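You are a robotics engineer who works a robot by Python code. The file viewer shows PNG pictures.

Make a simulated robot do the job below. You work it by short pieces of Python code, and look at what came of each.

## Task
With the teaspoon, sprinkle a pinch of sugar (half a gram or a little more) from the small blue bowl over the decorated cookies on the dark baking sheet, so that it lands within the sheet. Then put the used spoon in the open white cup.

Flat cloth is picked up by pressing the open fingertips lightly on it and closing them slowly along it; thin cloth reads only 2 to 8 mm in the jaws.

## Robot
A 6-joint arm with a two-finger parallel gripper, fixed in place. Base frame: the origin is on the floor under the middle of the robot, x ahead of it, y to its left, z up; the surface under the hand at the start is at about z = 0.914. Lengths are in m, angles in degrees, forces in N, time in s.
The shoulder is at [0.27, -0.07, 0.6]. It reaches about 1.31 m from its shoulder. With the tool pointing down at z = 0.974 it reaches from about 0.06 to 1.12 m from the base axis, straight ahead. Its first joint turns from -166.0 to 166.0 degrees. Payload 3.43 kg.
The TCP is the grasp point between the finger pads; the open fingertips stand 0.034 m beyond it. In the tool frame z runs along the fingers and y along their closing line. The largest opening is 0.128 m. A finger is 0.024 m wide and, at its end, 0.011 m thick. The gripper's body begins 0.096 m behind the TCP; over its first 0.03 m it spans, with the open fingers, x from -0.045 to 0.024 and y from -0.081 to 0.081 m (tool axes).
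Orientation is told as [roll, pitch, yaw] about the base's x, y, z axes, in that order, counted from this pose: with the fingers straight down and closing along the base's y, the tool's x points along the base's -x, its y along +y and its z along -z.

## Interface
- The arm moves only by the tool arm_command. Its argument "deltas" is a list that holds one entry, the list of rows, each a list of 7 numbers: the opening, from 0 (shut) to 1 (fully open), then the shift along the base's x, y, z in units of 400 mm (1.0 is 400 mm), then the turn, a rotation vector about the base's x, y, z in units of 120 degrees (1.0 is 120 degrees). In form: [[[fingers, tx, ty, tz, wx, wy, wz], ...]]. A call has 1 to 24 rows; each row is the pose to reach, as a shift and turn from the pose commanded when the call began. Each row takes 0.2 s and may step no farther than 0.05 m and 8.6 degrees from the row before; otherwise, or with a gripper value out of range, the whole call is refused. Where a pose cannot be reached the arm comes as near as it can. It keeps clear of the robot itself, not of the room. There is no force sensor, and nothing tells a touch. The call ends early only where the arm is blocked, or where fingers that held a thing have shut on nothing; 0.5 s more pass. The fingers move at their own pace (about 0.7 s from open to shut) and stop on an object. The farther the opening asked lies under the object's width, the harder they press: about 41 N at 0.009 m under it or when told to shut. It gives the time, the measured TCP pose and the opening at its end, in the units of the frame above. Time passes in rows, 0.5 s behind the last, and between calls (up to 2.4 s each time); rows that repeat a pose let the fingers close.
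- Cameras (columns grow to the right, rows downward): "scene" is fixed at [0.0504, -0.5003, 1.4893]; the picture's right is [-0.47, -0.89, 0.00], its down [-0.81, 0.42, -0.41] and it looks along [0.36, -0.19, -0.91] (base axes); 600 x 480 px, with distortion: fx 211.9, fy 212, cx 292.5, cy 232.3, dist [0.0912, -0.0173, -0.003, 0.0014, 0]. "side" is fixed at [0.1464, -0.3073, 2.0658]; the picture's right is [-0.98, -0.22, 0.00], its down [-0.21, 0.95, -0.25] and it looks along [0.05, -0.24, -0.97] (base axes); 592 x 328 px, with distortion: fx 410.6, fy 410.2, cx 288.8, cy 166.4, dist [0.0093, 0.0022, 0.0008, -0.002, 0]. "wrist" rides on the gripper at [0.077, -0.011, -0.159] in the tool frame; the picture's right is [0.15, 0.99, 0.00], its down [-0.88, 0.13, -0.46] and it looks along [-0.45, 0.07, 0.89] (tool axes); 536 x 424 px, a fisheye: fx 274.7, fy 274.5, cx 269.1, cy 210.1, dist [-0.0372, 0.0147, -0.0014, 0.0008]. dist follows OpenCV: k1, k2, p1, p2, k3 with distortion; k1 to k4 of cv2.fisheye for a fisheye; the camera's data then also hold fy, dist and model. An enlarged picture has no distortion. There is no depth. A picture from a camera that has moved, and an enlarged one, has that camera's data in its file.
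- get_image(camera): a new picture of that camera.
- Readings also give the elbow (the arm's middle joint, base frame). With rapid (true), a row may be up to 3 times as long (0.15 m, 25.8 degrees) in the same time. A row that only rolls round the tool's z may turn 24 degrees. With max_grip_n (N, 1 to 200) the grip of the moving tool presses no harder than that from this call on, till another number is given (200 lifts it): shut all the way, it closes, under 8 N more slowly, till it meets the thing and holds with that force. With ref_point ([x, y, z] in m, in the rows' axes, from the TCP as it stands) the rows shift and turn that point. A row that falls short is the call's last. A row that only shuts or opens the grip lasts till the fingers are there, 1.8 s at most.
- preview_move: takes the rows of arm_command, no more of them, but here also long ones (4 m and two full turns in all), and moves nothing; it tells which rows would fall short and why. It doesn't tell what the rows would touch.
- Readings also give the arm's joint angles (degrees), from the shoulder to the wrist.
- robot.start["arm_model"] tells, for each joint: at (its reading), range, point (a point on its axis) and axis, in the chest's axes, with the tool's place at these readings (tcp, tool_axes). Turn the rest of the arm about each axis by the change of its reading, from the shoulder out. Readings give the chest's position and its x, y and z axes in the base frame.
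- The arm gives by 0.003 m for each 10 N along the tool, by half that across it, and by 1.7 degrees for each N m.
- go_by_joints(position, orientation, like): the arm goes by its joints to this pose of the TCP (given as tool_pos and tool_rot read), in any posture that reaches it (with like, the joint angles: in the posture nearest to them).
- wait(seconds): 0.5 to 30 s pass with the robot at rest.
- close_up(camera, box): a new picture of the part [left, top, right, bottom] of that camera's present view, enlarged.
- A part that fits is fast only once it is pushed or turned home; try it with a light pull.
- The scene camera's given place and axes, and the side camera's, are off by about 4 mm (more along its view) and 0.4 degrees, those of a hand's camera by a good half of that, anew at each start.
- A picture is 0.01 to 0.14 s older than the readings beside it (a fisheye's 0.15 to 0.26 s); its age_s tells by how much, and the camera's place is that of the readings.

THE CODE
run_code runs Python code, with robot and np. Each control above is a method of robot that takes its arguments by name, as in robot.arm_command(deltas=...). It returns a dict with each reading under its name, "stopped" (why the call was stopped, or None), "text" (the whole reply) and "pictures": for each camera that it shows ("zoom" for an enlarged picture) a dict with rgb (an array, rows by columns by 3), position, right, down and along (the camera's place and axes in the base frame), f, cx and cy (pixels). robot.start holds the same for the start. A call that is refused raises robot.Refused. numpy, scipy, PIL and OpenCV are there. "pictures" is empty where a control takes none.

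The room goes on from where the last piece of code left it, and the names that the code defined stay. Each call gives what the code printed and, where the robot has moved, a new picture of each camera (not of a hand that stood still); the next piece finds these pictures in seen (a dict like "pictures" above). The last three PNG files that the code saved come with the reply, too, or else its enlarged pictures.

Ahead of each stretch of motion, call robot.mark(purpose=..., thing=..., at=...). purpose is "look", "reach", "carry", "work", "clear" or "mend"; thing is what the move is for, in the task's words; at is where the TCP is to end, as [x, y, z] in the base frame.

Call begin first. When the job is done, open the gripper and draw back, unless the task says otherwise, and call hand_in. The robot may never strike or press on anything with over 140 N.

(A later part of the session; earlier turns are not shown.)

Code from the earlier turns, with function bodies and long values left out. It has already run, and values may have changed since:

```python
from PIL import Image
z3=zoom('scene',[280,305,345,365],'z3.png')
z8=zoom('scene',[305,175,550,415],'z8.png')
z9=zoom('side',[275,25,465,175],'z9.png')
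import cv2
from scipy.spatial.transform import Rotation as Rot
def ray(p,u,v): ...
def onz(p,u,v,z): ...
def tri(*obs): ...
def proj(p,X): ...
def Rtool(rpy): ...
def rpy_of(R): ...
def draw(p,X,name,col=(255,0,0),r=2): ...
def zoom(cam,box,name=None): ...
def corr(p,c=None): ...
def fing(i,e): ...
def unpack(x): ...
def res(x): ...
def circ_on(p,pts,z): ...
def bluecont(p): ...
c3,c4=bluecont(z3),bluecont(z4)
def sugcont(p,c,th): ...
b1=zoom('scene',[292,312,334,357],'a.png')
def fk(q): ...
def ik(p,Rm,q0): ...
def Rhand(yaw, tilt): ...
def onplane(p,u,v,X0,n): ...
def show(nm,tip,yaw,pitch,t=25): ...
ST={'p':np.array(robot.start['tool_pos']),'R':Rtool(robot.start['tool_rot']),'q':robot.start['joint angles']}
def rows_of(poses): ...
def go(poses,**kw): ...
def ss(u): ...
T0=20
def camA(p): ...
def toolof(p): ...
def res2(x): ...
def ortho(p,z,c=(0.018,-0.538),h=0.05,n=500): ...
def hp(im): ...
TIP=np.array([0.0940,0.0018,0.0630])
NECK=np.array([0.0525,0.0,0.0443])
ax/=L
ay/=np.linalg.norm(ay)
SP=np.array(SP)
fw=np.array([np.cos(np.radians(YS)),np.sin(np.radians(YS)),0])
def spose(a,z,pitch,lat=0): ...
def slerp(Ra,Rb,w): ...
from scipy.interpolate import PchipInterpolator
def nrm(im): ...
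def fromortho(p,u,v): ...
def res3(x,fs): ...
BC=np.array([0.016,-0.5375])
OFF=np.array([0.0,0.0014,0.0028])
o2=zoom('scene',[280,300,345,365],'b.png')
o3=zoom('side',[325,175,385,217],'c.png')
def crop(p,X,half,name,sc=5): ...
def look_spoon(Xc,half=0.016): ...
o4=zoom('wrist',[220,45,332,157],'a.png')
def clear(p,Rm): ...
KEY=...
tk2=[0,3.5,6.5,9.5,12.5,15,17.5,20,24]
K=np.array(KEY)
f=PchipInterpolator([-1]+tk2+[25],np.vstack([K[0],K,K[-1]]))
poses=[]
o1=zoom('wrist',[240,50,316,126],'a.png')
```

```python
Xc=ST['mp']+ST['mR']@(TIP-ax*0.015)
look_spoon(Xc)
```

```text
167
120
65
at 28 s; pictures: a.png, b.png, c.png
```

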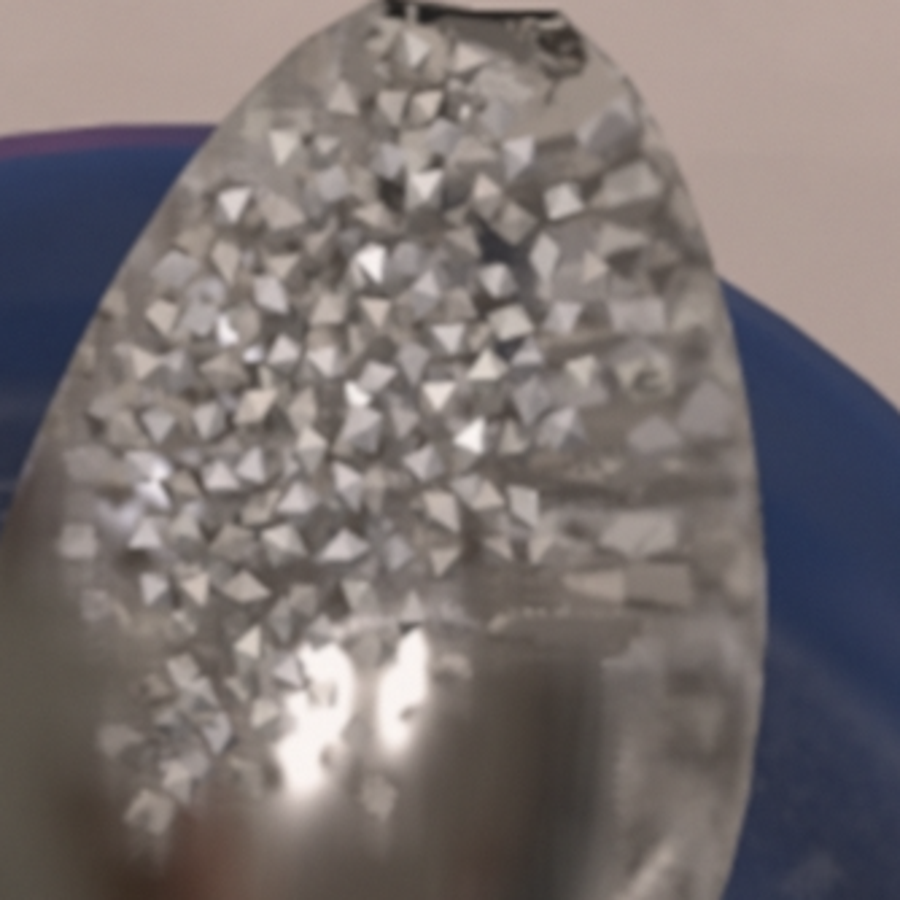

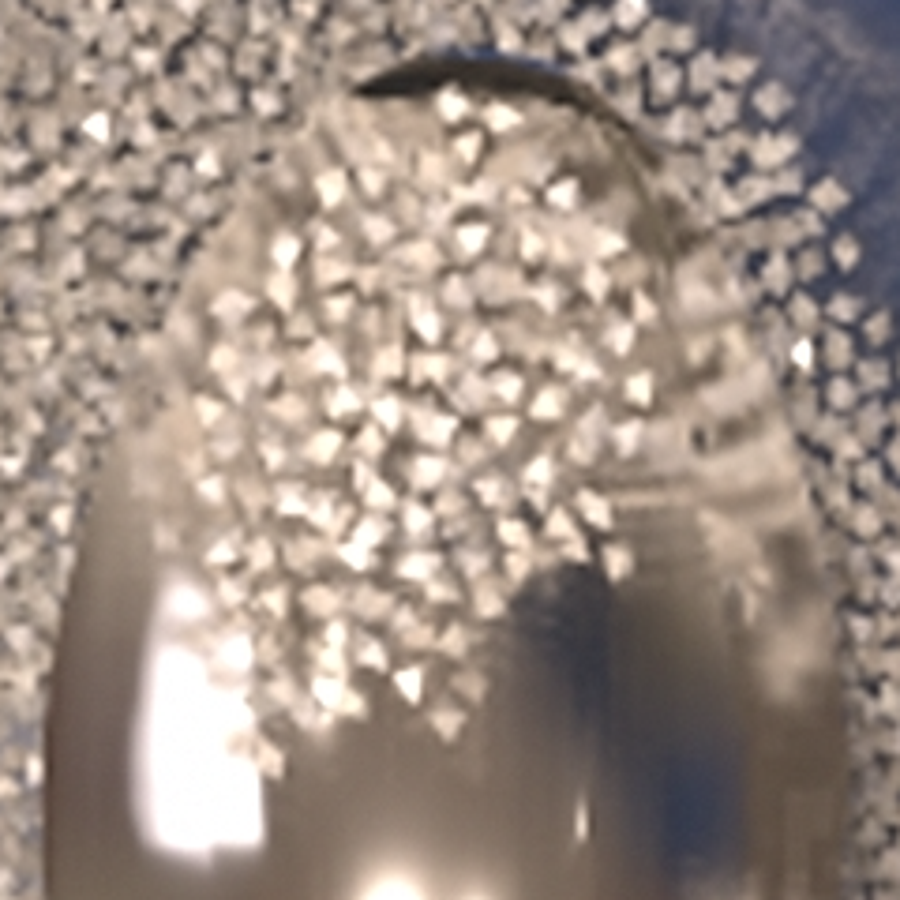

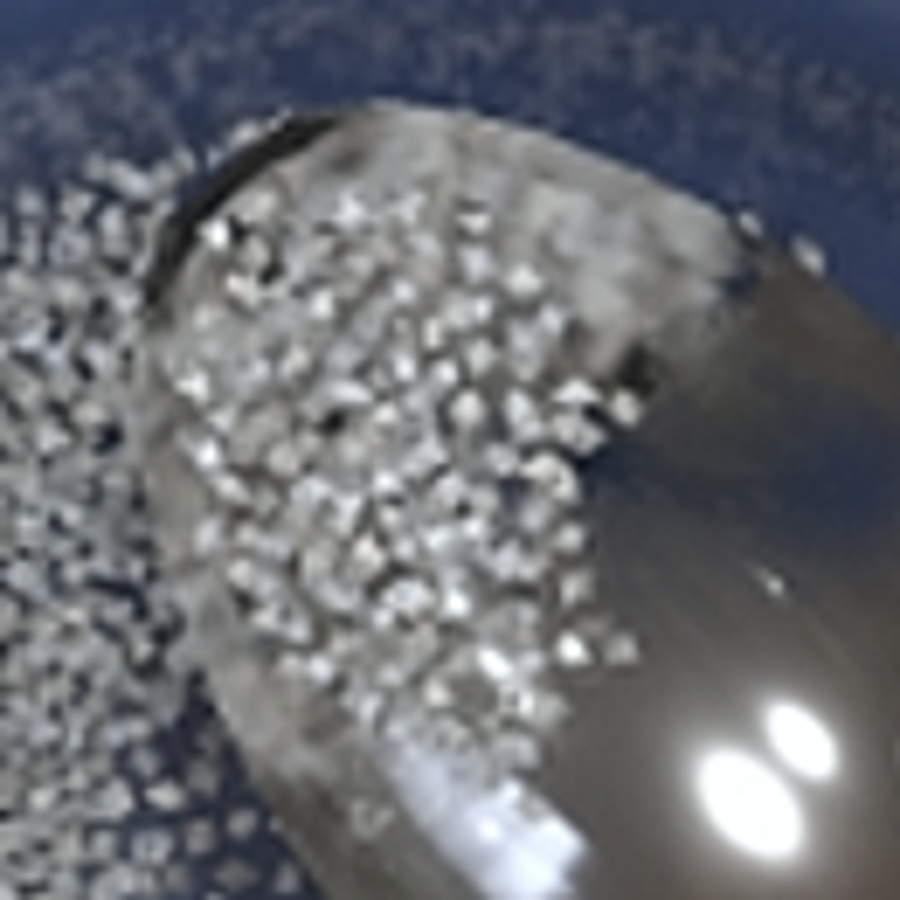

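```python
OFF=np.array([-0.0014,0.0008,0.0028])
def spose2(a,z,pitch,yaw):
    fw=np.array([np.cos(np.radians(yaw)),np.sin(np.radians(yaw)),0])
    Rm=Rhand(yaw+2,T0-pitch);return np.r_[BC,z]+a*fw-Rm@TIP,Rm
KEY=[(0.028,0.984,-10,-35),(0.018,0.960,8,-52),(0.007,0.938,27,-71),(0.006,0.9238,36,-76),(0.019,0.9242,31,-76),(0.028,0.9295,24,-76),(0.0325,0.9415,13.5,-76),(0.033,0.959,2,-76),(0.030,0.984,-9,-76)]
tk3=[0,3.7,7.2,10,13.2,15.7,18,20.3,24]
K=np.array(KEY);f=PchipInterpolator([-1]+tk3+[25],np.vstack([K[0],K,K[-1]]))
poses=[];Rp=ST['R'];q=ST['q']
for i in range(1,25):
    p,Rm=spose2(*f(i));poses.append((0,p-OFF,Rm));q=ik(p,Rm,q)
    print(i,f(i),clear(p,Rm),round(np.degrees(Rot.from_matrix(Rm@Rp.T).magnitude()),1),np.round(q));Rp=Rm
```

```text
1 [  0.0268   0.9809  -7.7788 -37.0718] (18.1, 0.9521, 209) 3.0 [140.   1.  -0.  89.  27.  97.  77.]
2 [  0.0238   0.9737  -2.4579 -42.0575] (18.3, 0.9576, 207) 7.3 [138.  -1.   0.  89.  22.  94.  83.]
3 [  0.0203   0.9652   3.9484 -48.1127] (17.5, 0.9579, 205) 8.8 [136.  -2.   0.  90.  16.  92.  91.]
4 [  0.0171   0.9581   9.5883 -53.5819] (16.3, 0.9524, 204) 7.9 [133.  -3.  -0.  90.  10.  92.  99.]
5 [  0.0133   0.9516  15.3394 -59.6741] (15.2, 0.9474, 203) 8.4 [129.  -4.   0.  89.   4.  93. 109.]
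6 [  0.0095   0.9452  21.1464 -65.8107] (13.4, 0.9422, 137) 8.4 [126.  -4.   0.  89.  -1.  96. 118.]
7 [  0.0072   0.9391  26.1651 -70.4056] (11.3, 0.9371, 162) 6.8 [123.  -3.  -0.  88.  -5.  99. 125.]
8 [  0.0065   0.9329  30.4168 -73.068 ] (9.1, 0.9315, 202) 5.0 [121.  -2.  -0.  87.  -8. 101. 129.]
9 [  0.0061   0.9267  34.2944 -75.148 ] (7.0, 0.9256, 203) 4.4 [119.  -0.  -0.  86. -11. 104. 132.]
10 [  0.006    0.9238  36.     -76.    ] (5.8, 0.9229, 203) 1.9 [118.   0.   0.  85. -12. 105. 134.]
11 [  0.0082   0.9238  35.2763 -76.    ] (6.4, 0.9228, 203) 0.7 [118.   0.   0.  86. -11. 105. 134.]
12 [  0.0131   0.924   33.5333 -76.    ] (6.8, 0.9228, 205) 1.7 [119.  -0.   0.  86. -10. 104. 134.]
13 [  0.0182   0.9242  31.4129 -76.    ] (4.9, 0.9228, 175) 2.1 [119.  -1.   0.  87.  -8. 102. 134.]
14 [  0.0221   0.925   29.1639 -76.    ] (3.5, 0.9235, 175) 2.2 [120.  -1.   0.  87.  -7. 100. 133.]
15 [  0.0259   0.9274  26.3165 -76.    ] (3.0, 0.9254, 175) 2.8 [121.  -2.   0.  88.  -5.  98. 132.]
16 [  0.0288   0.9305  22.8831 -76.    ] (3.0, 0.928, 175) 3.4 [122.  -3.   0.  90.  -2.  95. 131.]
17 [  0.0312   0.9354  18.3975 -76.    ] (4.0, 0.9319, 175) 4.5 [124.  -5.  -0.  91.   1.  92. 130.]
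18 [  0.0325   0.9415  13.5    -76.    ] (5.6, 0.9369, 209) 4.9 [127.  -6.   0.  93.   5.  89. 127.]
19 [  0.0328   0.9488   8.2787 -76.    ] (6.1, 0.9428, 209) 5.2 [129.  -8.   0.  96.  10.  86. 124.]
20 [  0.033    0.9568   3.2364 -76.    ] (7.5, 0.9492, 209) 5.0 [132.  -9.   0.  98.  14.  83. 121.]
21 [  0.0327   0.9647  -0.7828 -76.    ] (10.2, 0.9527, 209) 4.0 [134. -10.  -0.  99.  18.  81. 118.]
22 [  0.0317   0.9736  -4.7221 -76.    ] (13.8, 0.952, 210) 3.9 [136. -11.  -0. 101.  22.  79. 116.]
23 [  0.0305   0.9809  -7.7741 -76.    ] (17.1, 0.9521, 210) 3.1 [138. -12.   0. 102.  25.  78. 113.]
24 [  0.03    0.984  -9.    -76.   ] (18.6, 0.9522, 210) 1.2 [139. -12.   0. 102.  27.  78. 112.]
at 28 s; pictures: none, as the robot has not moved
```

```python
tk3=[0,3.9,7.4,10.2,13.3,15.8,18,20.3,24]
f=PchipInterpolator([-1]+tk3+[25],np.vstack([K[0],K,K[-1]]))
poses=[];Rp=ST['R'];mx=0
for i in range(1,25):
    p,Rm=spose2(*f(i));poses.append((0,p-OFF,Rm));mx=max(mx,np.degrees(Rot.from_matrix(Rm@Rp.T).magnitude()));Rp=Rm
print(mx)
robot.mark(purpose='work',thing='sugar in the small blue bowl',at=(poses[-1][1]+OFF).tolist())
r=go(poses)
o1=zoom('wrist',[240,50,316,126],'a.png')
o5=zoom('side',[336,178,372,214],'b.png')
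o6=zoom('scene',[292,312,334,357],'c.png')
```

```text
8.606168325360148
clock: 33.2
tool_pos: [-0.0067, -0.4577, 0.9938]
tool_rot: [0.0, 28.7, 106.0]
finger_gap: 0.0064
joint angles: [138.9, -12.1, 0.0, 101.9, 26.4, 78.4, 112.4]
elbow: [0.3256, -0.019, 1.1699]
joints allow a turn about the tool's z of: [60.0, -280.0]
chest position: [0.2708, -0.0006, 0.5983]
chest axes: [[1.0, 0.0, -0.001], [0.0, 1.0, 0.0011], [0.001, -0.0011, 1.0]]
stopped None err [-0.002   0.0008  0.0031] [ 0.2884  0.0827 -0.    ]
at 33 s; pictures: scene, wrist, side, a.png, b.png, c.png
```

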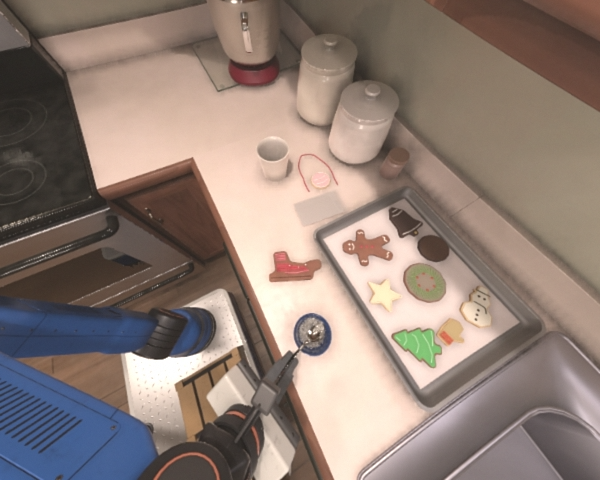

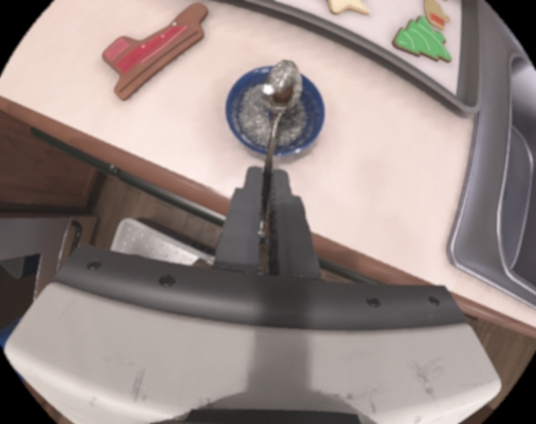

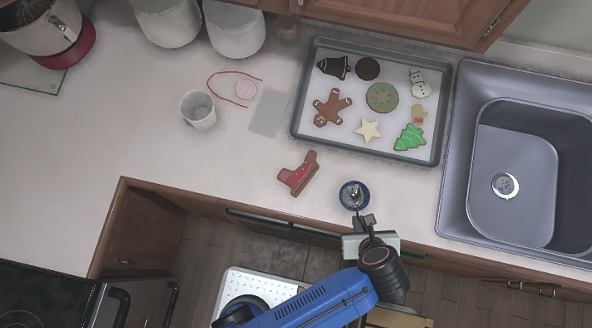

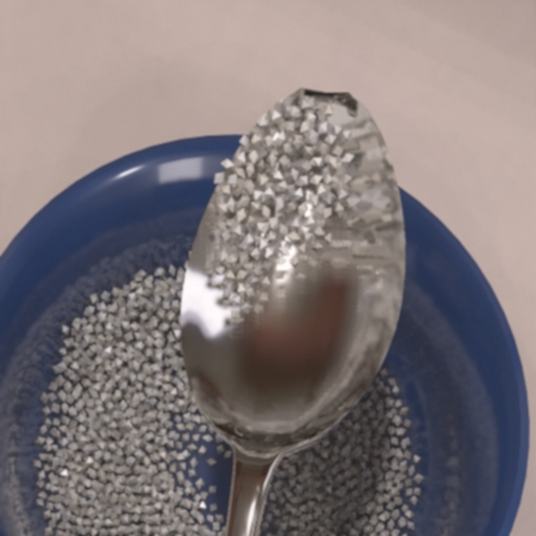

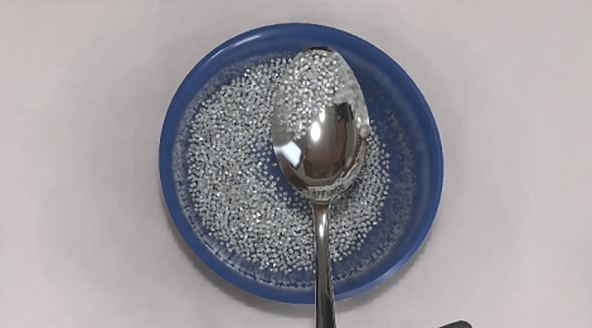

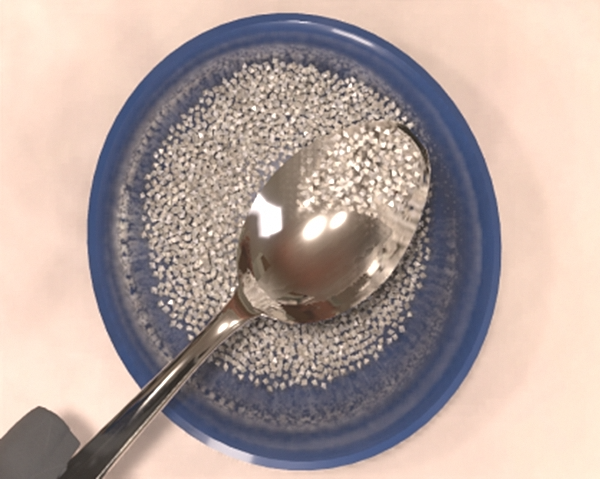

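```python
Xc=ST['mp']+ST['mR']@(TIP-ax*0.016-ay*0.002)
look_spoon(Xc,0.017)
```

```text
177
128
69
at 33 s; pictures: a.png, b.png, c.png
```

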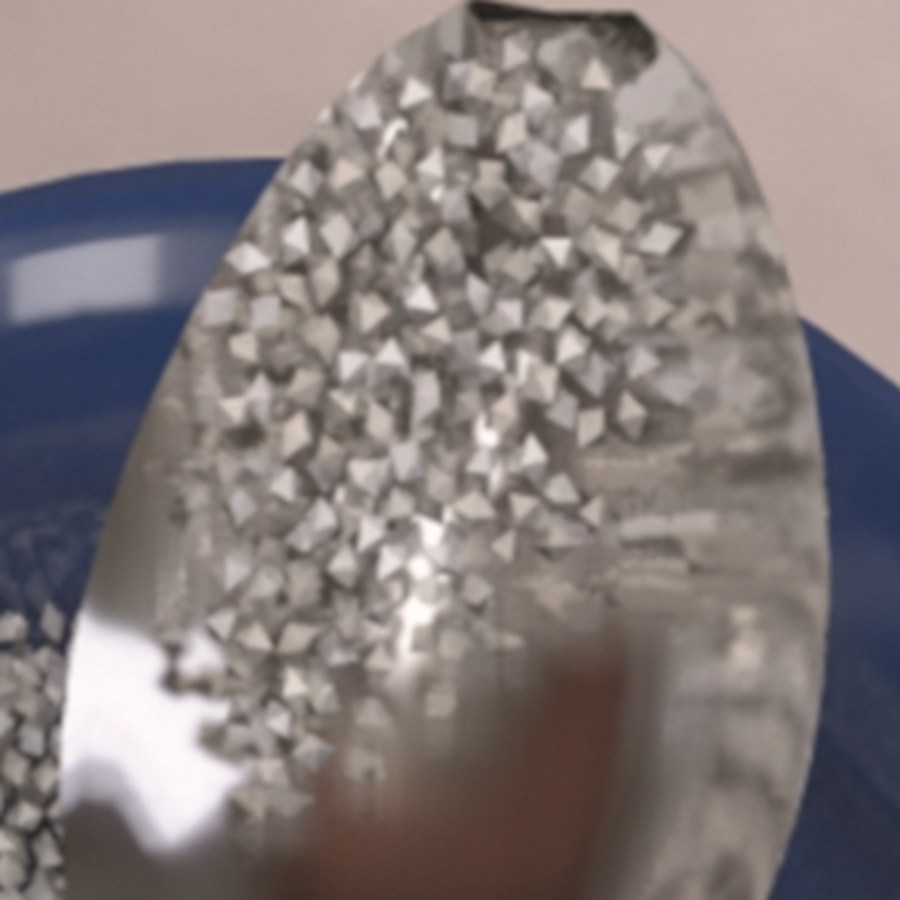

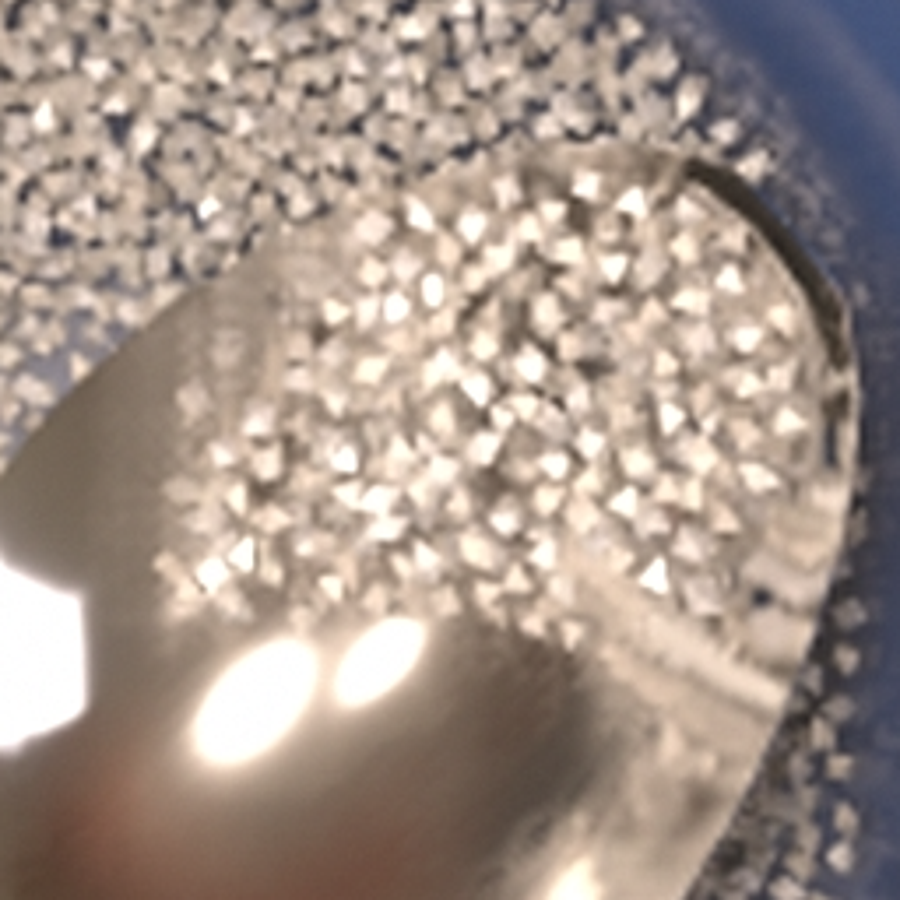

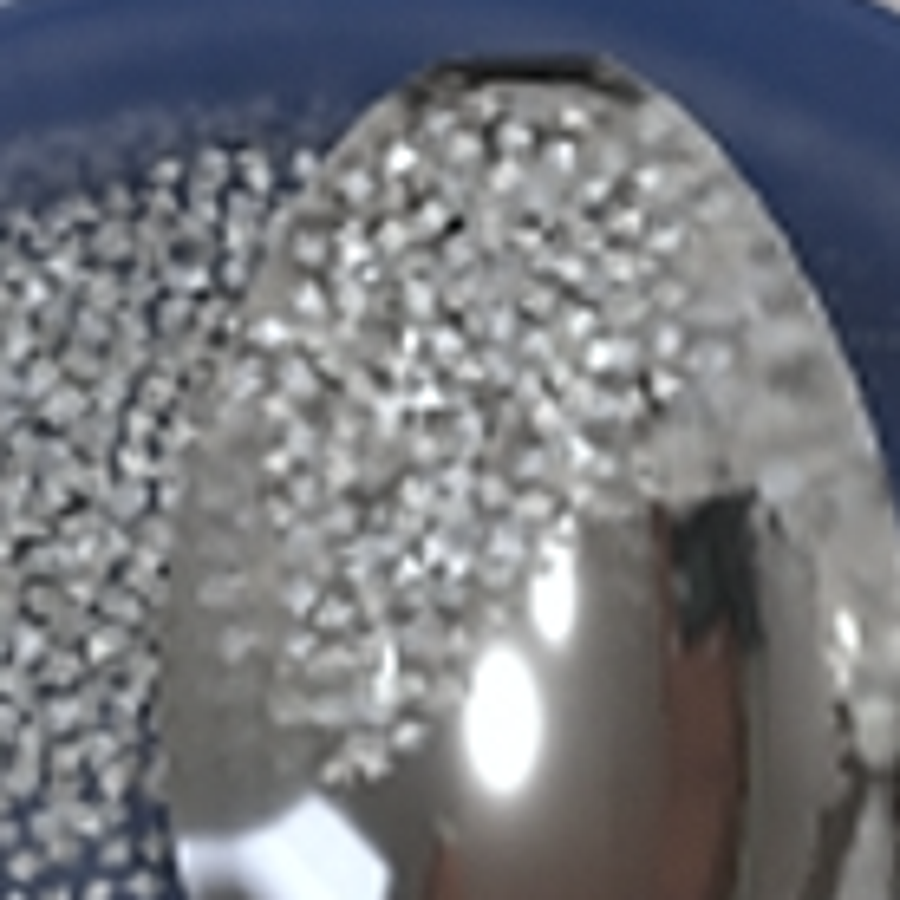

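```python
for nm,a,b in [('ginger',(197,148),(209,183)),('star',(231,245),(291,231)),('wreath',(309,216),(323,157))]: print(nm,onz(corr(z8),*a,0.925),onz(corr(z9),*b,0.925))
def Rsp(yaw,pitch,roll): return Rot.from_euler('ZYX',[yaw,pitch,-roll],degrees=True).as_matrix()@Rhand(0,T0)
LIP=TIP-ax*0.015-ay*0.010
BODY=np.array([[x,y,z] for x in(-0.045,0.03) for y in(-0.09,0.09) for z in(-0.096,-0.15)]+[[0.1,-0.03,-0.15],[0.012,-0.015,0.034],[-0.012,-0.015,0.034]])
lip0=ST['p']+OFF+ST['R']@LIP;print(lip0)
def path(keys,ts,ref,g=0):
    K=np.array(keys,float);f=PchipInterpolator([-1]+ts+[ts[-1]+1],np.vstack([K[0],K,K[-1]]));out=[]
    for i in range(1,ts[-1]+1):
        k=f(i);Rm=Rsp(*k[3:]);out.append((g,k[:3]-Rm@ref-OFF,Rm))
    return out
def chk(poses,ref,q=None,Rp=None,pp=None):
    q=ST['q'] if q is None else q;Rp=ST['R'];pp=ST['p']
    for g,p,Rm in poses:
        q=ik(p+OFF,Rm,q);J=fk(q)[2]
        print((p+OFF+Rm@ref).round(3),'step',round(np.linalg.norm(p-pp),3),round(np.degrees(Rot.from_matrix(Rm@Rp.T).magnitude()),1),'low',(p+OFF+SP@Rm.T)[:,2].min().round(3),(p+OFF+BODY@Rm.T)[:,2].min().round(3),np.round(q).astype(int),J[3].round(2),J[5].round(2));Rp=Rm;pp=p
carry=path([(*lip0,-74,-9,0),(0.015,-0.64,0.995,-73,-9,-6),(-0.005,-0.79,0.988,-69,-6,-3),(-0.015,-0.872,0.968,-66,4,10)],[0,5,10,15],LIP)
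spr=path([(-0.015,-0.872,0.968,-66,4,10),(-0.013,-0.855,0.964,-63,13,27),(0.003,-0.775,0.962,-55,18,43),(0.09,-0.778,0.962,-46,22,60),(0.115,-0.79,0.962,-42,25,80)],[0,6,12,18,24],LIP)
chk(carry+spr,LIP)
```

```text
ginger [ 0.1313 -0.7854  0.925 ] [ 0.1325 -0.7856  0.925 ]
star [ 0.0059 -0.7467  0.925 ] [ 0.0111 -0.7426  0.925 ]
wreath [-0.0122 -0.858   0.925 ] [-0.0126 -0.8581  0.925 ]
[ 0.0294 -0.5497  0.9828]
[ 0.028 -0.555  0.984] step 0.006 0.6 low 0.953 0.959 [139 -11   0 101  27  78 113] [ 0.32 -0.02  1.17] [-0.04 -0.35  1.21]
[ 0.026 -0.571  0.987] step 0.016 1.5 low 0.956 0.963 [138  -9   0  99  27  79 114] [ 0.31 -0.04  1.17] [-0.05 -0.36  1.22]
[ 0.022 -0.592  0.991] step 0.022 1.8 low 0.96 0.966 [136  -7   0  97  28  81 115] [ 0.29 -0.05  1.17] [-0.07 -0.39  1.22]
[ 0.019 -0.616  0.994] step 0.025 1.6 low 0.962 0.97 [135  -4   0  94  28  82 117] [ 0.27 -0.07  1.17] [-0.08 -0.42  1.22]
[ 0.015 -0.64   0.995] step 0.025 0.7 low 0.964 0.971 [134  -2   0  91  28  82 118] [ 0.25 -0.09  1.17] [-0.08 -0.44  1.22]
[ 0.011 -0.667  0.995] step 0.027 0.5 low 0.964 0.971 [132   0   0  89  28  81 119] [ 0.24 -0.11  1.17] [-0.09 -0.47  1.22]
[ 0.007 -0.699  0.994] step 0.033 1.0 low 0.963 0.97 [130   3   0  85  27  81 120] [ 0.22 -0.13  1.17] [-0.09 -0.5   1.22]
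[ 0.002 -0.733  0.992] step 0.035 1.3 low 0.963 0.97 [128   7   0  81  26  81 122] [ 0.2  -0.16  1.16] [-0.1  -0.54  1.23]
[-0.002 -0.764  0.99 ] step 0.033 1.4 low 0.963 0.969 [126  10   0  77  25  81 123] [ 0.19 -0.18  1.16] [-0.1  -0.58  1.23]
[-0.005 -0.79   0.988] step 0.027 1.5 low 0.963 0.968 [125  12   0  73  23  82 124] [ 0.17 -0.21  1.15] [-0.1  -0.6   1.23]
[-0.008 -0.812  0.985] step 0.023 2.6 low 0.964 0.967 [123  15   0  70  21  82 125] [ 0.17 -0.23  1.14] [-0.09 -0.63  1.23]
[-0.01  -0.834  0.979] step 0.023 4.2 low 0.965 0.966 [121  17   0  67  16  82 126] [ 0.16 -0.25  1.14] [-0.08 -0.66  1.24]
[-0.013 -0.853  0.974] step 0.02 4.6 low 0.965 0.965 [119  18   0  64  12  81 127] [ 0.16 -0.26  1.13] [-0.07 -0.68  1.24]
[-0.014 -0.867  0.97 ] step 0.014 3.7 low 0.962 0.964 [117  20   0  62   8  81 127] [ 0.16 -0.28  1.12] [-0.05 -0.7   1.24]
[-0.015 -0.872  0.968] step 0.006 1.5 low 0.96 0.964 [116  20   0  61   6  81 127] [ 0.16 -0.28  1.12] [-0.05 -0.71  1.24]
[-0.015 -0.871  0.968] step 0.001 1.0 low 0.96 0.964 [116  20   0  62   5  81 127] [ 0.17 -0.28  1.12] [-0.04 -0.71  1.24]
[-0.015 -0.87   0.967] step 0.002 2.7 low 0.96 0.966 [115  19   0  62   3  80 127] [ 0.17 -0.28  1.13] [-0.03 -0.71  1.24]
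[-0.014 -0.867  0.966] step 0.003 3.8 low 0.96 0.968 [114  18   0  64  -1  78 127] [ 0.18 -0.27  1.13] [-0.02 -0.71  1.24]
[-0.014 -0.864  0.965] step 0.004 4.4 low 0.959 0.97 [113  17   0  65  -4  76 126] [ 0.19 -0.27  1.13] [ 0.   -0.7   1.24]
[-0.014 -0.86   0.965] step 0.004 4.3 low 0.959 0.972 [112  16   0  67  -8  74 126] [ 0.2  -0.26  1.14] [ 0.02 -0.7   1.24]
[-0.013 -0.855  0.964] step 0.004 3.7 low 0.959 0.974 [111  15   0  69 -11  71 125] [ 0.2  -0.25  1.14] [ 0.03 -0.69  1.24]
[-0.012 -0.846  0.964] step 0.009 3.2 low 0.959 0.975 [111  13   0  72 -13  69 125] [ 0.21 -0.23  1.15] [ 0.04 -0.68  1.23]
[-0.01  -0.83   0.963] step 0.015 3.3 low 0.959 0.976 [110  11   0  76 -15  66 123] [ 0.22 -0.21  1.15] [ 0.05 -0.66  1.23]
[-0.008 -0.811  0.963] step 0.018 3.4 low 0.958 0.977 [111   8   0  80 -16  62 122] [ 0.23 -0.19  1.16] [ 0.06 -0.64  1.22]
[-0.005 -0.794  0.962] step 0.017 3.5 low 0.958 0.978 [111   5   0  84 -17  59 120] [ 0.24 -0.16  1.17] [ 0.06 -0.62  1.22]
[-0.001 -0.78   0.962] step 0.013 3.5 low 0.958 0.978 [111   3   0  87 -19  56 118] [ 0.24 -0.14  1.17] [ 0.07 -0.6   1.21]
[ 0.003 -0.775  0.962] step 0.006 3.5 low 0.958 0.979 [110   2   0  90 -20  53 117] [ 0.25 -0.13  1.17] [ 0.08 -0.59  1.21]
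[ 0.012 -0.775  0.962] step 0.008 3.6 low 0.959 0.98 [109   0   0  92 -22  50 117] [ 0.25 -0.12  1.17] [ 0.09 -0.58  1.2 ]
[ 0.027 -0.775  0.962] step 0.014 3.7 low 0.959 0.981 [108  -1   0  94 -24  47 117] [ 0.26 -0.11  1.17] [ 0.11 -0.57  1.19]
[ 0.045 -0.776  0.962] step 0.017 3.8 low 0.959 0.981 [106  -2   0  96 -26  44 117] [ 0.26 -0.09  1.17] [ 0.13 -0.56  1.18]
[ 0.064 -0.777  0.962] step 0.018 3.8 low 0.959 0.982 [105  -3   0  98 -29  41 118] [ 0.27 -0.08  1.17] [ 0.14 -0.56  1.18]
[ 0.08  -0.777  0.962] step 0.015 3.7 low 0.959 0.983 [103  -4   0 100 -32  38 120] [ 0.27 -0.07  1.17] [ 0.16 -0.55  1.17]
[ 0.09  -0.778  0.962] step 0.01 3.6 low 0.959 0.983 [102  -5   0 102 -36  35 121] [ 0.27 -0.06  1.17] [ 0.17 -0.54  1.16]
[ 0.096 -0.779  0.962] step 0.006 4.1 low 0.959 0.984 [102  -6   0 105 -40  31 123] [ 0.27 -0.05  1.17] [ 0.18 -0.53  1.15]
[ 0.102 -0.782  0.962] step 0.006 4.8 low 0.959 0.976 [101  -7   0 107 -47  27 127] [ 0.28 -0.05  1.17] [ 0.18 -0.52  1.13]
[ 0.107 -0.785  0.962] step 0.006 4.8 low 0.959 0.967 [101  -8   0 110 -56  22 133] [ 0.28 -0.04  1.17] [ 0.18 -0.52  1.12]
[ 0.111 -0.787  0.962] step 0.005 4.2 low 0.959 0.959 [101  -8   0 112 -66  18 142] [ 0.28 -0.03  1.17] [ 0.18 -0.51  1.1 ]
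[ 0.114 -0.789  0.962] step 0.003 3.0 low 0.959 0.954 [101  -8   0 113 -77  16 151] [ 0.28 -0.03  1.17] [ 0.18 -0.51  1.09]
[ 0.115 -0.79   0.962] step 0.001 1.1 low 0.959 0.952 [102  -8   0 114 -81  15 155] [ 0.28 -0.03  1.17] [ 0.18 -0.5   1.09]
at 33 s; pictures: none, as the robot has not moved
```

```python
BX={'scene':[[335,222,400,272],[360,265,425,315],[395,255,460,307]],'side':[[305,82,385,130],[340,105,410,150],[350,75,420,120]]}
REF={(c,i):zoom(c,b) for c in BX for i,b in enumerate(BX[c])}
robot.mark(purpose='carry',thing='sugar on the teaspoon',at=(carry[-1][1]+OFF).tolist())
r=go(carry)
o1=zoom('wrist',[240,50,316,126],'a.png')
spr=path([(-0.015,-0.872,0.968,-66,4,10),(-0.013,-0.855,0.964,-64,14,26),(0.01,-0.765,0.962,-58,21,42),(0.11,-0.778,0.962,-50,28,58),(0.135,-0.785,0.962,-46,34,78)],[0,6,12,18,24],LIP)
chk(spr,LIP)
```

```text
clock: 36.8
tool_pos: [-0.0567, -0.7851, 0.9995]
tool_rot: [10.3, 15.4, 117.6]
finger_gap: 0.0064
joint angles: [116.7, 19.4, 0.0, 62.1, 6.4, 80.8, 127.1]
elbow: [0.1634, -0.2771, 1.1241]
joints allow a turn about the tool's z of: [40.0, -300.0]
chest position: [0.2704, -0.002, 0.5991]
chest axes: [[1.0, -0.0001, -0.0007], [0.0001, 1.0, 0.0027], [0.0007, -0.0027, 1.0]]
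stopped None err [-0.0014  0.0042  0.0006] [0.2875 0.0787 0.0808]
[-0.015 -0.871  0.968] step 0.001 1.0 low 0.96 0.964 [116  20   0  62   5  81 127] [ 0.17 -0.28  1.12] [-0.04 -0.71  1.24]
[-0.015 -0.87   0.967] step 0.002 2.6 low 0.96 0.966 [115  19   0  62   3  80 127] [ 0.17 -0.28  1.13] [-0.03 -0.71  1.24]
[-0.014 -0.867  0.966] step 0.003 3.7 low 0.96 0.968 [114  19   0  63  -1  79 127] [ 0.18 -0.28  1.13] [-0.02 -0.71  1.24]
[-0.014 -0.864  0.965] step 0.004 4.2 low 0.959 0.971 [113  18   0  64  -5  77 127] [ 0.19 -0.27  1.13] [ 0.   -0.71  1.24]
[-0.014 -0.86   0.965] step 0.004 4.2 low 0.959 0.973 [112  17   0  66  -8  75 127] [ 0.19 -0.26  1.14] [ 0.02 -0.71  1.24]
[-0.013 -0.855  0.964] step 0.004 3.6 low 0.959 0.976 [111  16   0  68 -11  74 127] [ 0.2  -0.25  1.14] [ 0.03 -0.7   1.24]
[-0.012 -0.845  0.964] step 0.009 3.2 low 0.959 0.977 [110  14   0  71 -14  72 126] [ 0.21 -0.24  1.14] [ 0.04 -0.69  1.24]
[-0.009 -0.827  0.963] step 0.017 3.2 low 0.959 0.979 [110  11   0  74 -16  69 125] [ 0.22 -0.22  1.15] [ 0.05 -0.67  1.23]
[-0.006 -0.806  0.963] step 0.02 3.3 low 0.958 0.98 [109   8   0  79 -18  66 124] [ 0.23 -0.19  1.16] [ 0.07 -0.65  1.23]
[-0.001 -0.786  0.962] step 0.02 3.4 low 0.958 0.981 [109   6   0  83 -20  63 123] [ 0.24 -0.16  1.17] [ 0.08 -0.62  1.22]
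[ 0.004 -0.771  0.962] step 0.015 3.4 low 0.958 0.982 [109   3   0  86 -22  60 122] [ 0.25 -0.14  1.17] [ 0.09 -0.6   1.22]
[ 0.01  -0.765  0.962] step 0.008 3.5 low 0.958 0.983 [108   2   0  88 -25  58 122] [ 0.25 -0.13  1.17] [ 0.1  -0.59  1.21]
[ 0.021 -0.766  0.962] step 0.011 3.5 low 0.958 0.984 [106   1   0  90 -27  56 122] [ 0.26 -0.12  1.17] [ 0.12 -0.59  1.21]
[ 0.039 -0.768  0.962] step 0.018 3.6 low 0.958 0.985 [104   0   0  92 -30  54 123] [ 0.26 -0.11  1.17] [ 0.14 -0.59  1.2 ]
[ 0.06  -0.77   0.962] step 0.021 3.7 low 0.958 0.987 [102  -1   0  94 -33  53 124] [ 0.26 -0.1   1.17] [ 0.16 -0.58  1.2 ]
[ 0.081 -0.773  0.962] step 0.021 3.7 low 0.958 0.988 [ 99  -2   0  95 -36  52 125] [ 0.27 -0.1   1.17] [ 0.19 -0.58  1.19]
[ 0.099 -0.776  0.962] step 0.018 3.7 low 0.958 0.989 [ 97  -3   0  97 -40  50 126] [ 0.27 -0.09  1.17] [ 0.2  -0.57  1.18]
[ 0.11  -0.778  0.962] step 0.012 3.7 low 0.958 0.99 [ 96  -3   0  98 -43  48 127] [ 0.27 -0.08  1.17] [ 0.22 -0.57  1.18]
[ 0.116 -0.78   0.962] step 0.007 4.2 low 0.958 0.992 [ 95  -4   0 100 -47  45 128] [ 0.27 -0.07  1.17] [ 0.23 -0.56  1.17]
[ 0.122 -0.781  0.962] step 0.007 5.0 low 0.958 0.993 [ 94  -5   0 103 -52  41 130] [ 0.27 -0.06  1.17] [ 0.23 -0.55  1.15]
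[ 0.128 -0.783  0.962] step 0.006 5.1 low 0.958 0.986 [ 94  -6   0 105 -58  38 133] [ 0.27 -0.05  1.17] [ 0.24 -0.54  1.14]
[ 0.131 -0.784  0.962] step 0.004 4.5 low 0.958 0.98 [ 94  -7   0 107 -63  34 135] [ 0.27 -0.05  1.17] [ 0.24 -0.53  1.13]
[ 0.134 -0.785  0.962] step 0.003 3.2 low 0.958 0.975 [ 94  -7   0 109 -68  32 138] [ 0.27 -0.04  1.17] [ 0.24 -0.53  1.12]
[ 0.135 -0.785  0.962] step 0.001 1.2 low 0.958 0.974 [ 94  -7   0 109 -70  31 139] [ 0.27 -0.04  1.17] [ 0.24 -0.53  1.12]
at 37 s; pictures: scene, wrist, side, a.png
```

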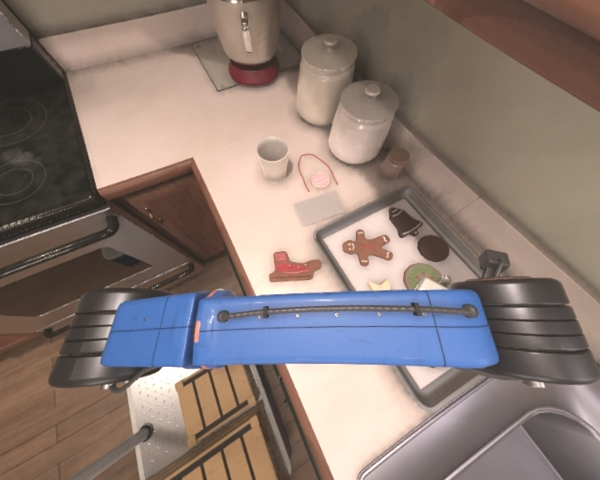

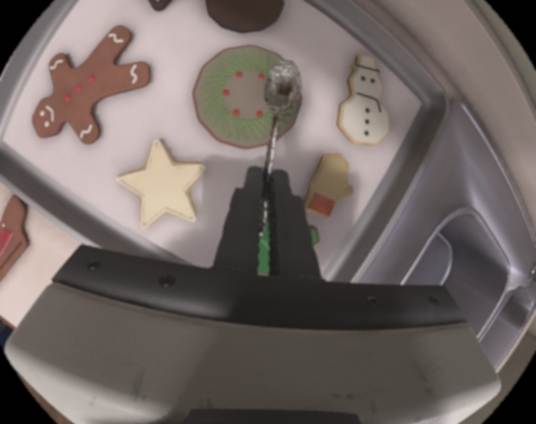

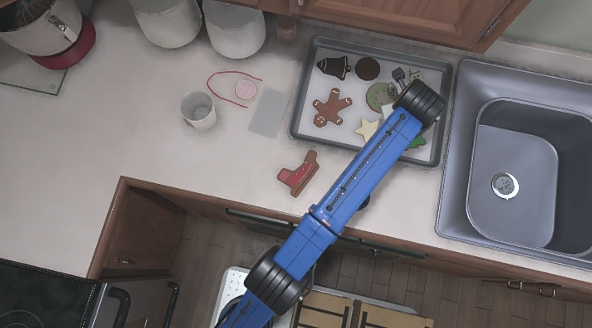

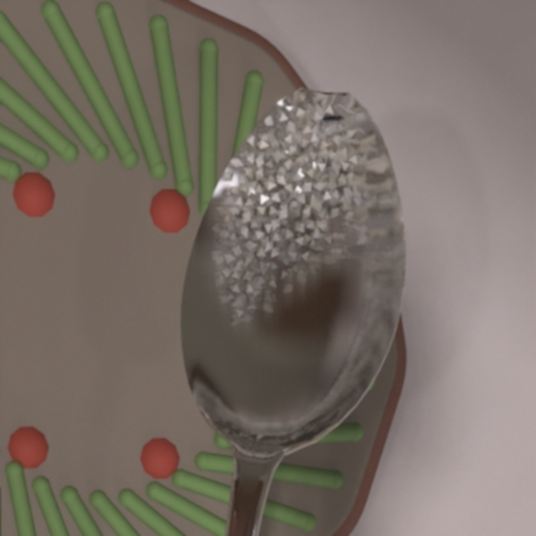

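```python
spr=path([(-0.015,-0.872,0.968,-66,4,10),(-0.013,-0.853,0.963,-64,12,22),(0.01,-0.762,0.960,-58,19,36),(0.11,-0.778,0.960,-50,27,54),(0.135,-0.785,0.960,-46,34,78)],[0,6,12,18,24],LIP)
robot.mark(purpose='work',thing='sugar over the decorated cookies',at=(spr[-1][1]+OFF).tolist())
r=go(spr)
o1=zoom('wrist',[200,20,340,160],'a.png')
o2=zoom('scene',[335,222,450,315],'b.png')
o3=zoom('side',[305,78,415,148],'c.png')
```

```text
clock: 41.9
tool_pos: [0.1035, -0.7164, 1.0229]
tool_rot: [66.3, -27.5, 156.1]
finger_gap: 0.0065
joint angles: [94.2, -7.6, 0.0, 109.5, -69.2, 31.3, 138.7]
elbow: [0.2722, -0.039, 1.1722]
joints allow a turn about the tool's z of: [30.0, -310.0]
chest position: [0.2709, -0.0005, 0.5984]
chest axes: [[1.0, 0.0, -0.001], [0.0, 1.0, 0.0015], [0.001, -0.0015, 1.0]]
stopped None err [-0.0004  0.0018  0.0008] [ 0.0072 -0.3403 -0.1994]
at 42 s; pictures: scene, wrist, side, a.png, b.png, c.png
```

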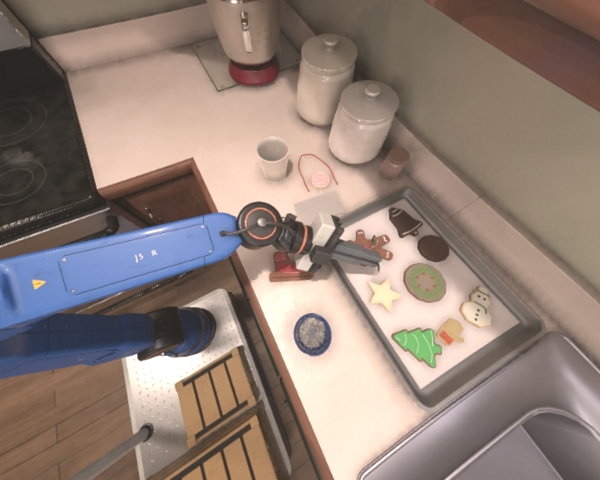

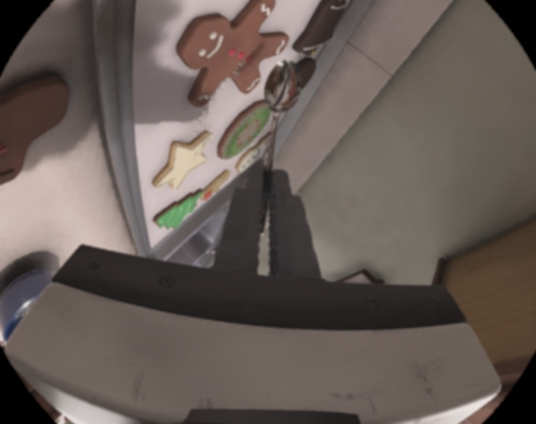

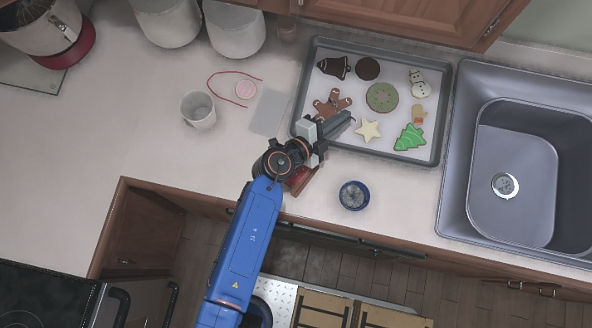

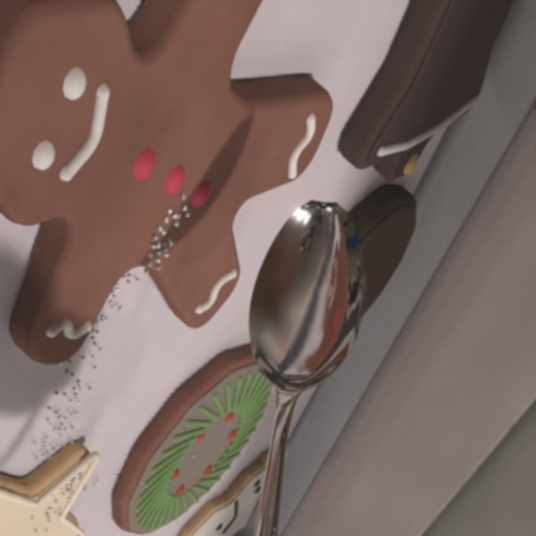

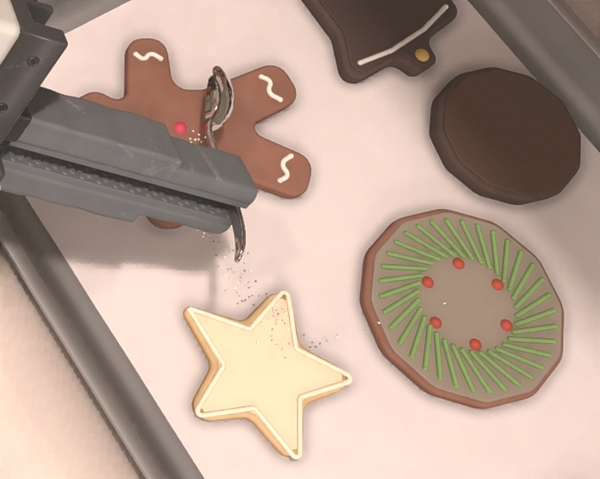

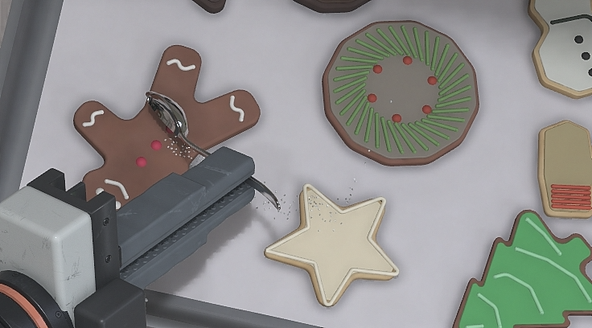

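```python
def up(p,name,box=None,sc=2):
    im=Image.fromarray(p['rgb']);im=im.crop(box) if box else im
    im.resize((im.width*sc,im.height*sc),Image.BICUBIC).save(name)
c1=zoom('wrist',[195,55,265,125]);up(c1,'a.png',(100,30,450,536))
c2=zoom('wrist',[170,100,240,170]);up(c2,'b.png',(100,0,450,500))
c3_=zoom('scene',[365,262,410,305]);up(c3_,'c.png',(100,40,500,400),3)
```

```text
at 42 s; pictures: a.png, b.png, c.png
```

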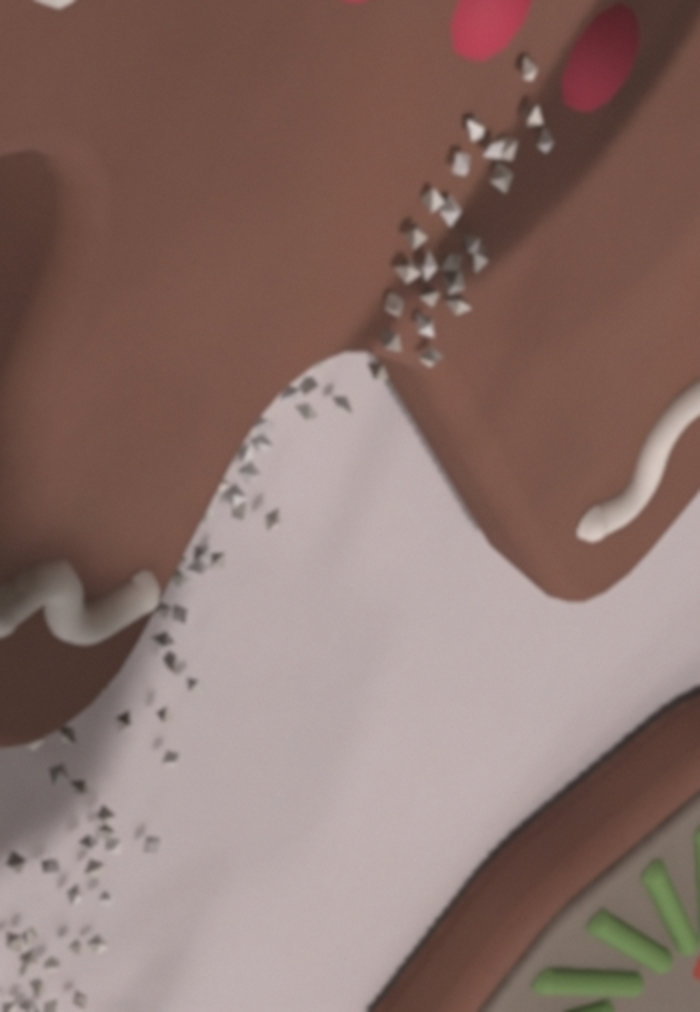

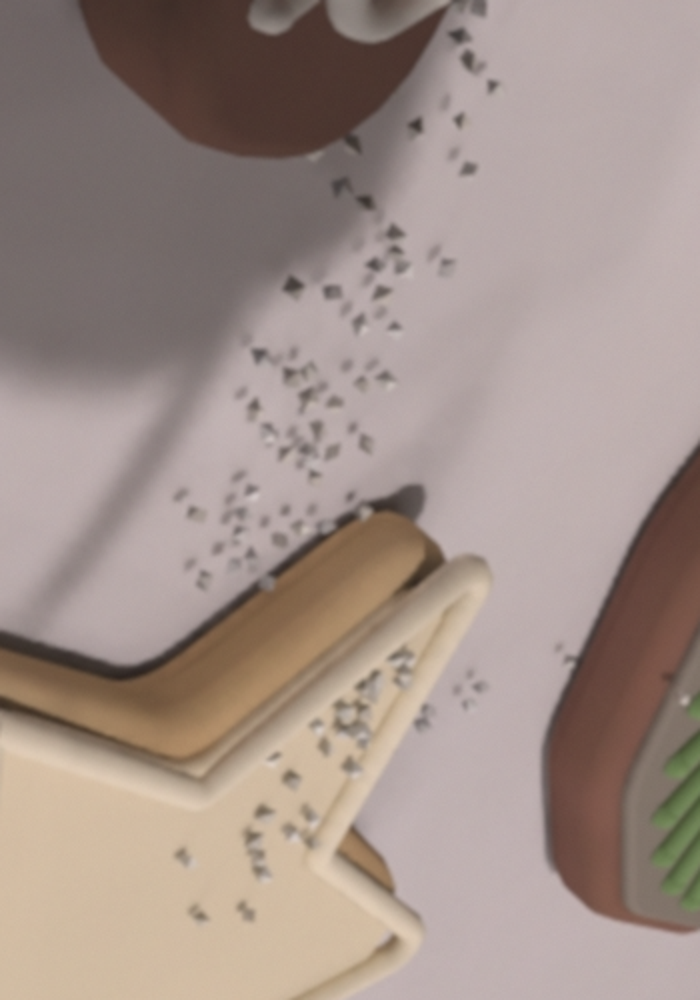

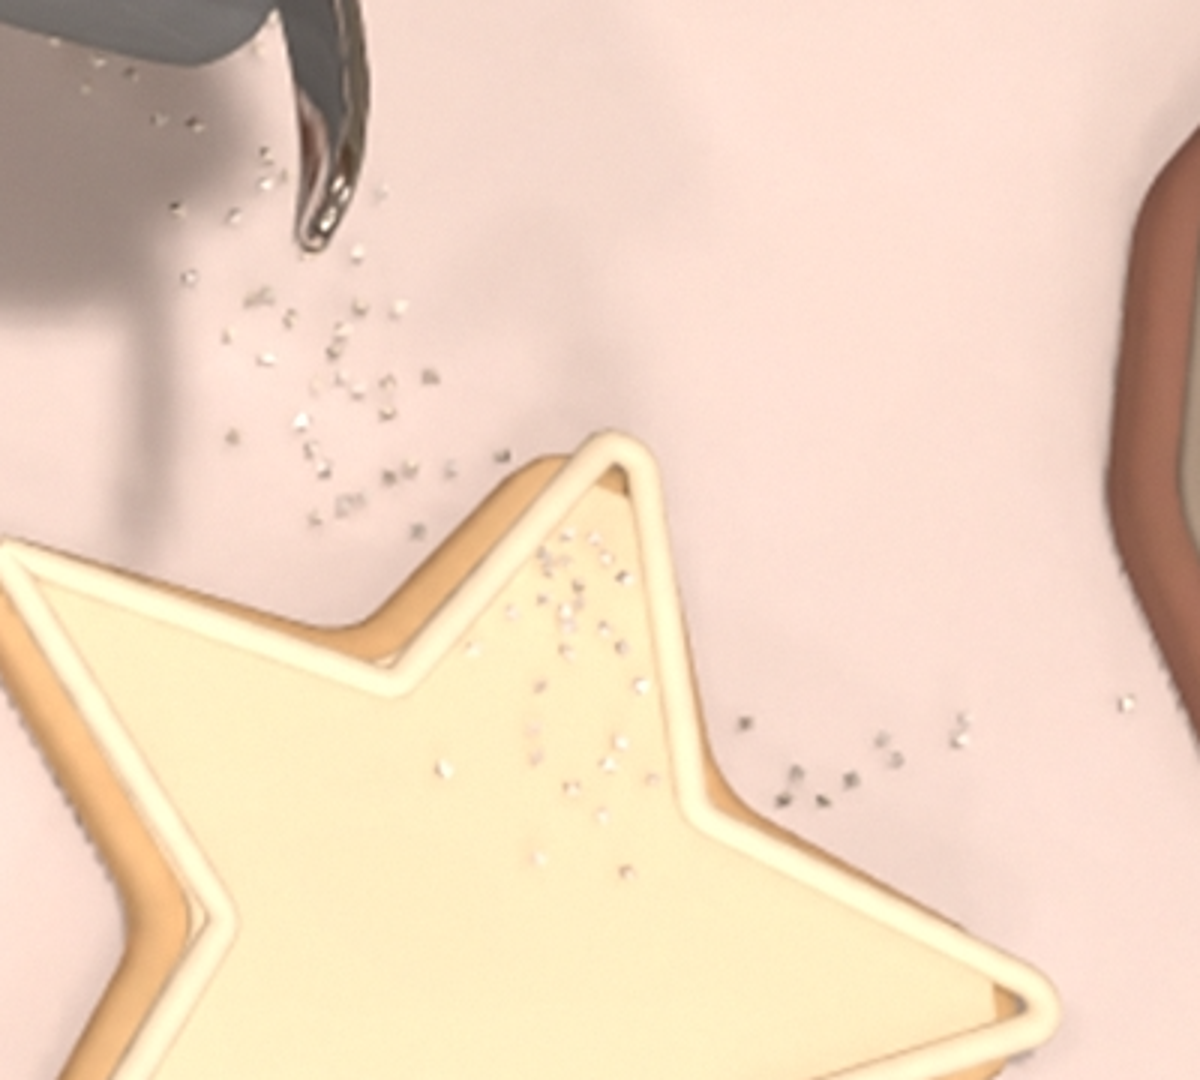

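```python
e1=zoom('scene',[294,315,332,353]);e2=zoom('side',[338,181,370,211])
O1=ortho(e1,0.925,c=(0.016,-0.5375),h=0.04,n=1000);Image.fromarray(nrm(O1)).save('a.png')
O0=ortho(b1,0.929,c=(0.016,-0.5375),h=0.035,n=1400)
pol=cv2.warpPolar(O0,(700,3600),(699.5,699.5),700,cv2.INTER_CUBIC)[:,440:660].transpose(1,0,2)
Image.fromarray(np.vstack([pol[:,i*1200:(i+1)*1200] for i in range(3)])).save('b.png')
from scipy.ndimage import gaussian_laplace,maximum_filter
from scipy.spatial import cKDTree
g=-gaussian_laplace(O0[...,0].astype(float),7)
pk=np.argwhere((g==maximum_filter(g,13))&(g>0.35*np.percentile(g,99.5))&(O0[...,0]>170))*0.05-35
rr=np.linalg.norm(pk,axis=1);d=cKDTree(pk).query(pk,3)[0]
print(np.histogram(d[(rr>28.3)&(rr<32),1:].ravel(),bins=np.arange(0.8,2.8,0.1)))
# tangential autocorrelation in the outer ring
for r0 in (25,26,27,28,29):
    a=pol[int(r0*20-440)-10:int(r0*20-440)+10,:,0].astype(float);a-=cv2.GaussianBlur(a,(0,0),sigmaX=40,sigmaY=0.1)
    ac=np.fft.irfft(abs(np.fft.rfft(a,axis=1))**2,axis=1).mean(0);ac/=ac[0];k=22+ac[22:55].argmax();print(r0,round(k*2*np.pi*r0/3600,2),round(ac[k],2))
```

```text
(array([ 2,  0,  0,  5,  8, 18, 28, 70, 67, 32, 18,  1,  2,  0,  0,  0,  0,
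        0,  0]), array([0.8, 0.9, 1. , 1.1, 1.2, 1.3, 1.4, 1.5, 1.6, 1.7, 1.8, 1.9, 2. ,
       2.1, 2.2, 2.3, 2.4, 2.5, 2.6, 2.7]))
25 1.7 -0.07
26 2.45 -0.05
27 2.54 -0.03
28 1.91 0.02
29 1.87 0.11
at 42 s; pictures: a.png, b.png
```

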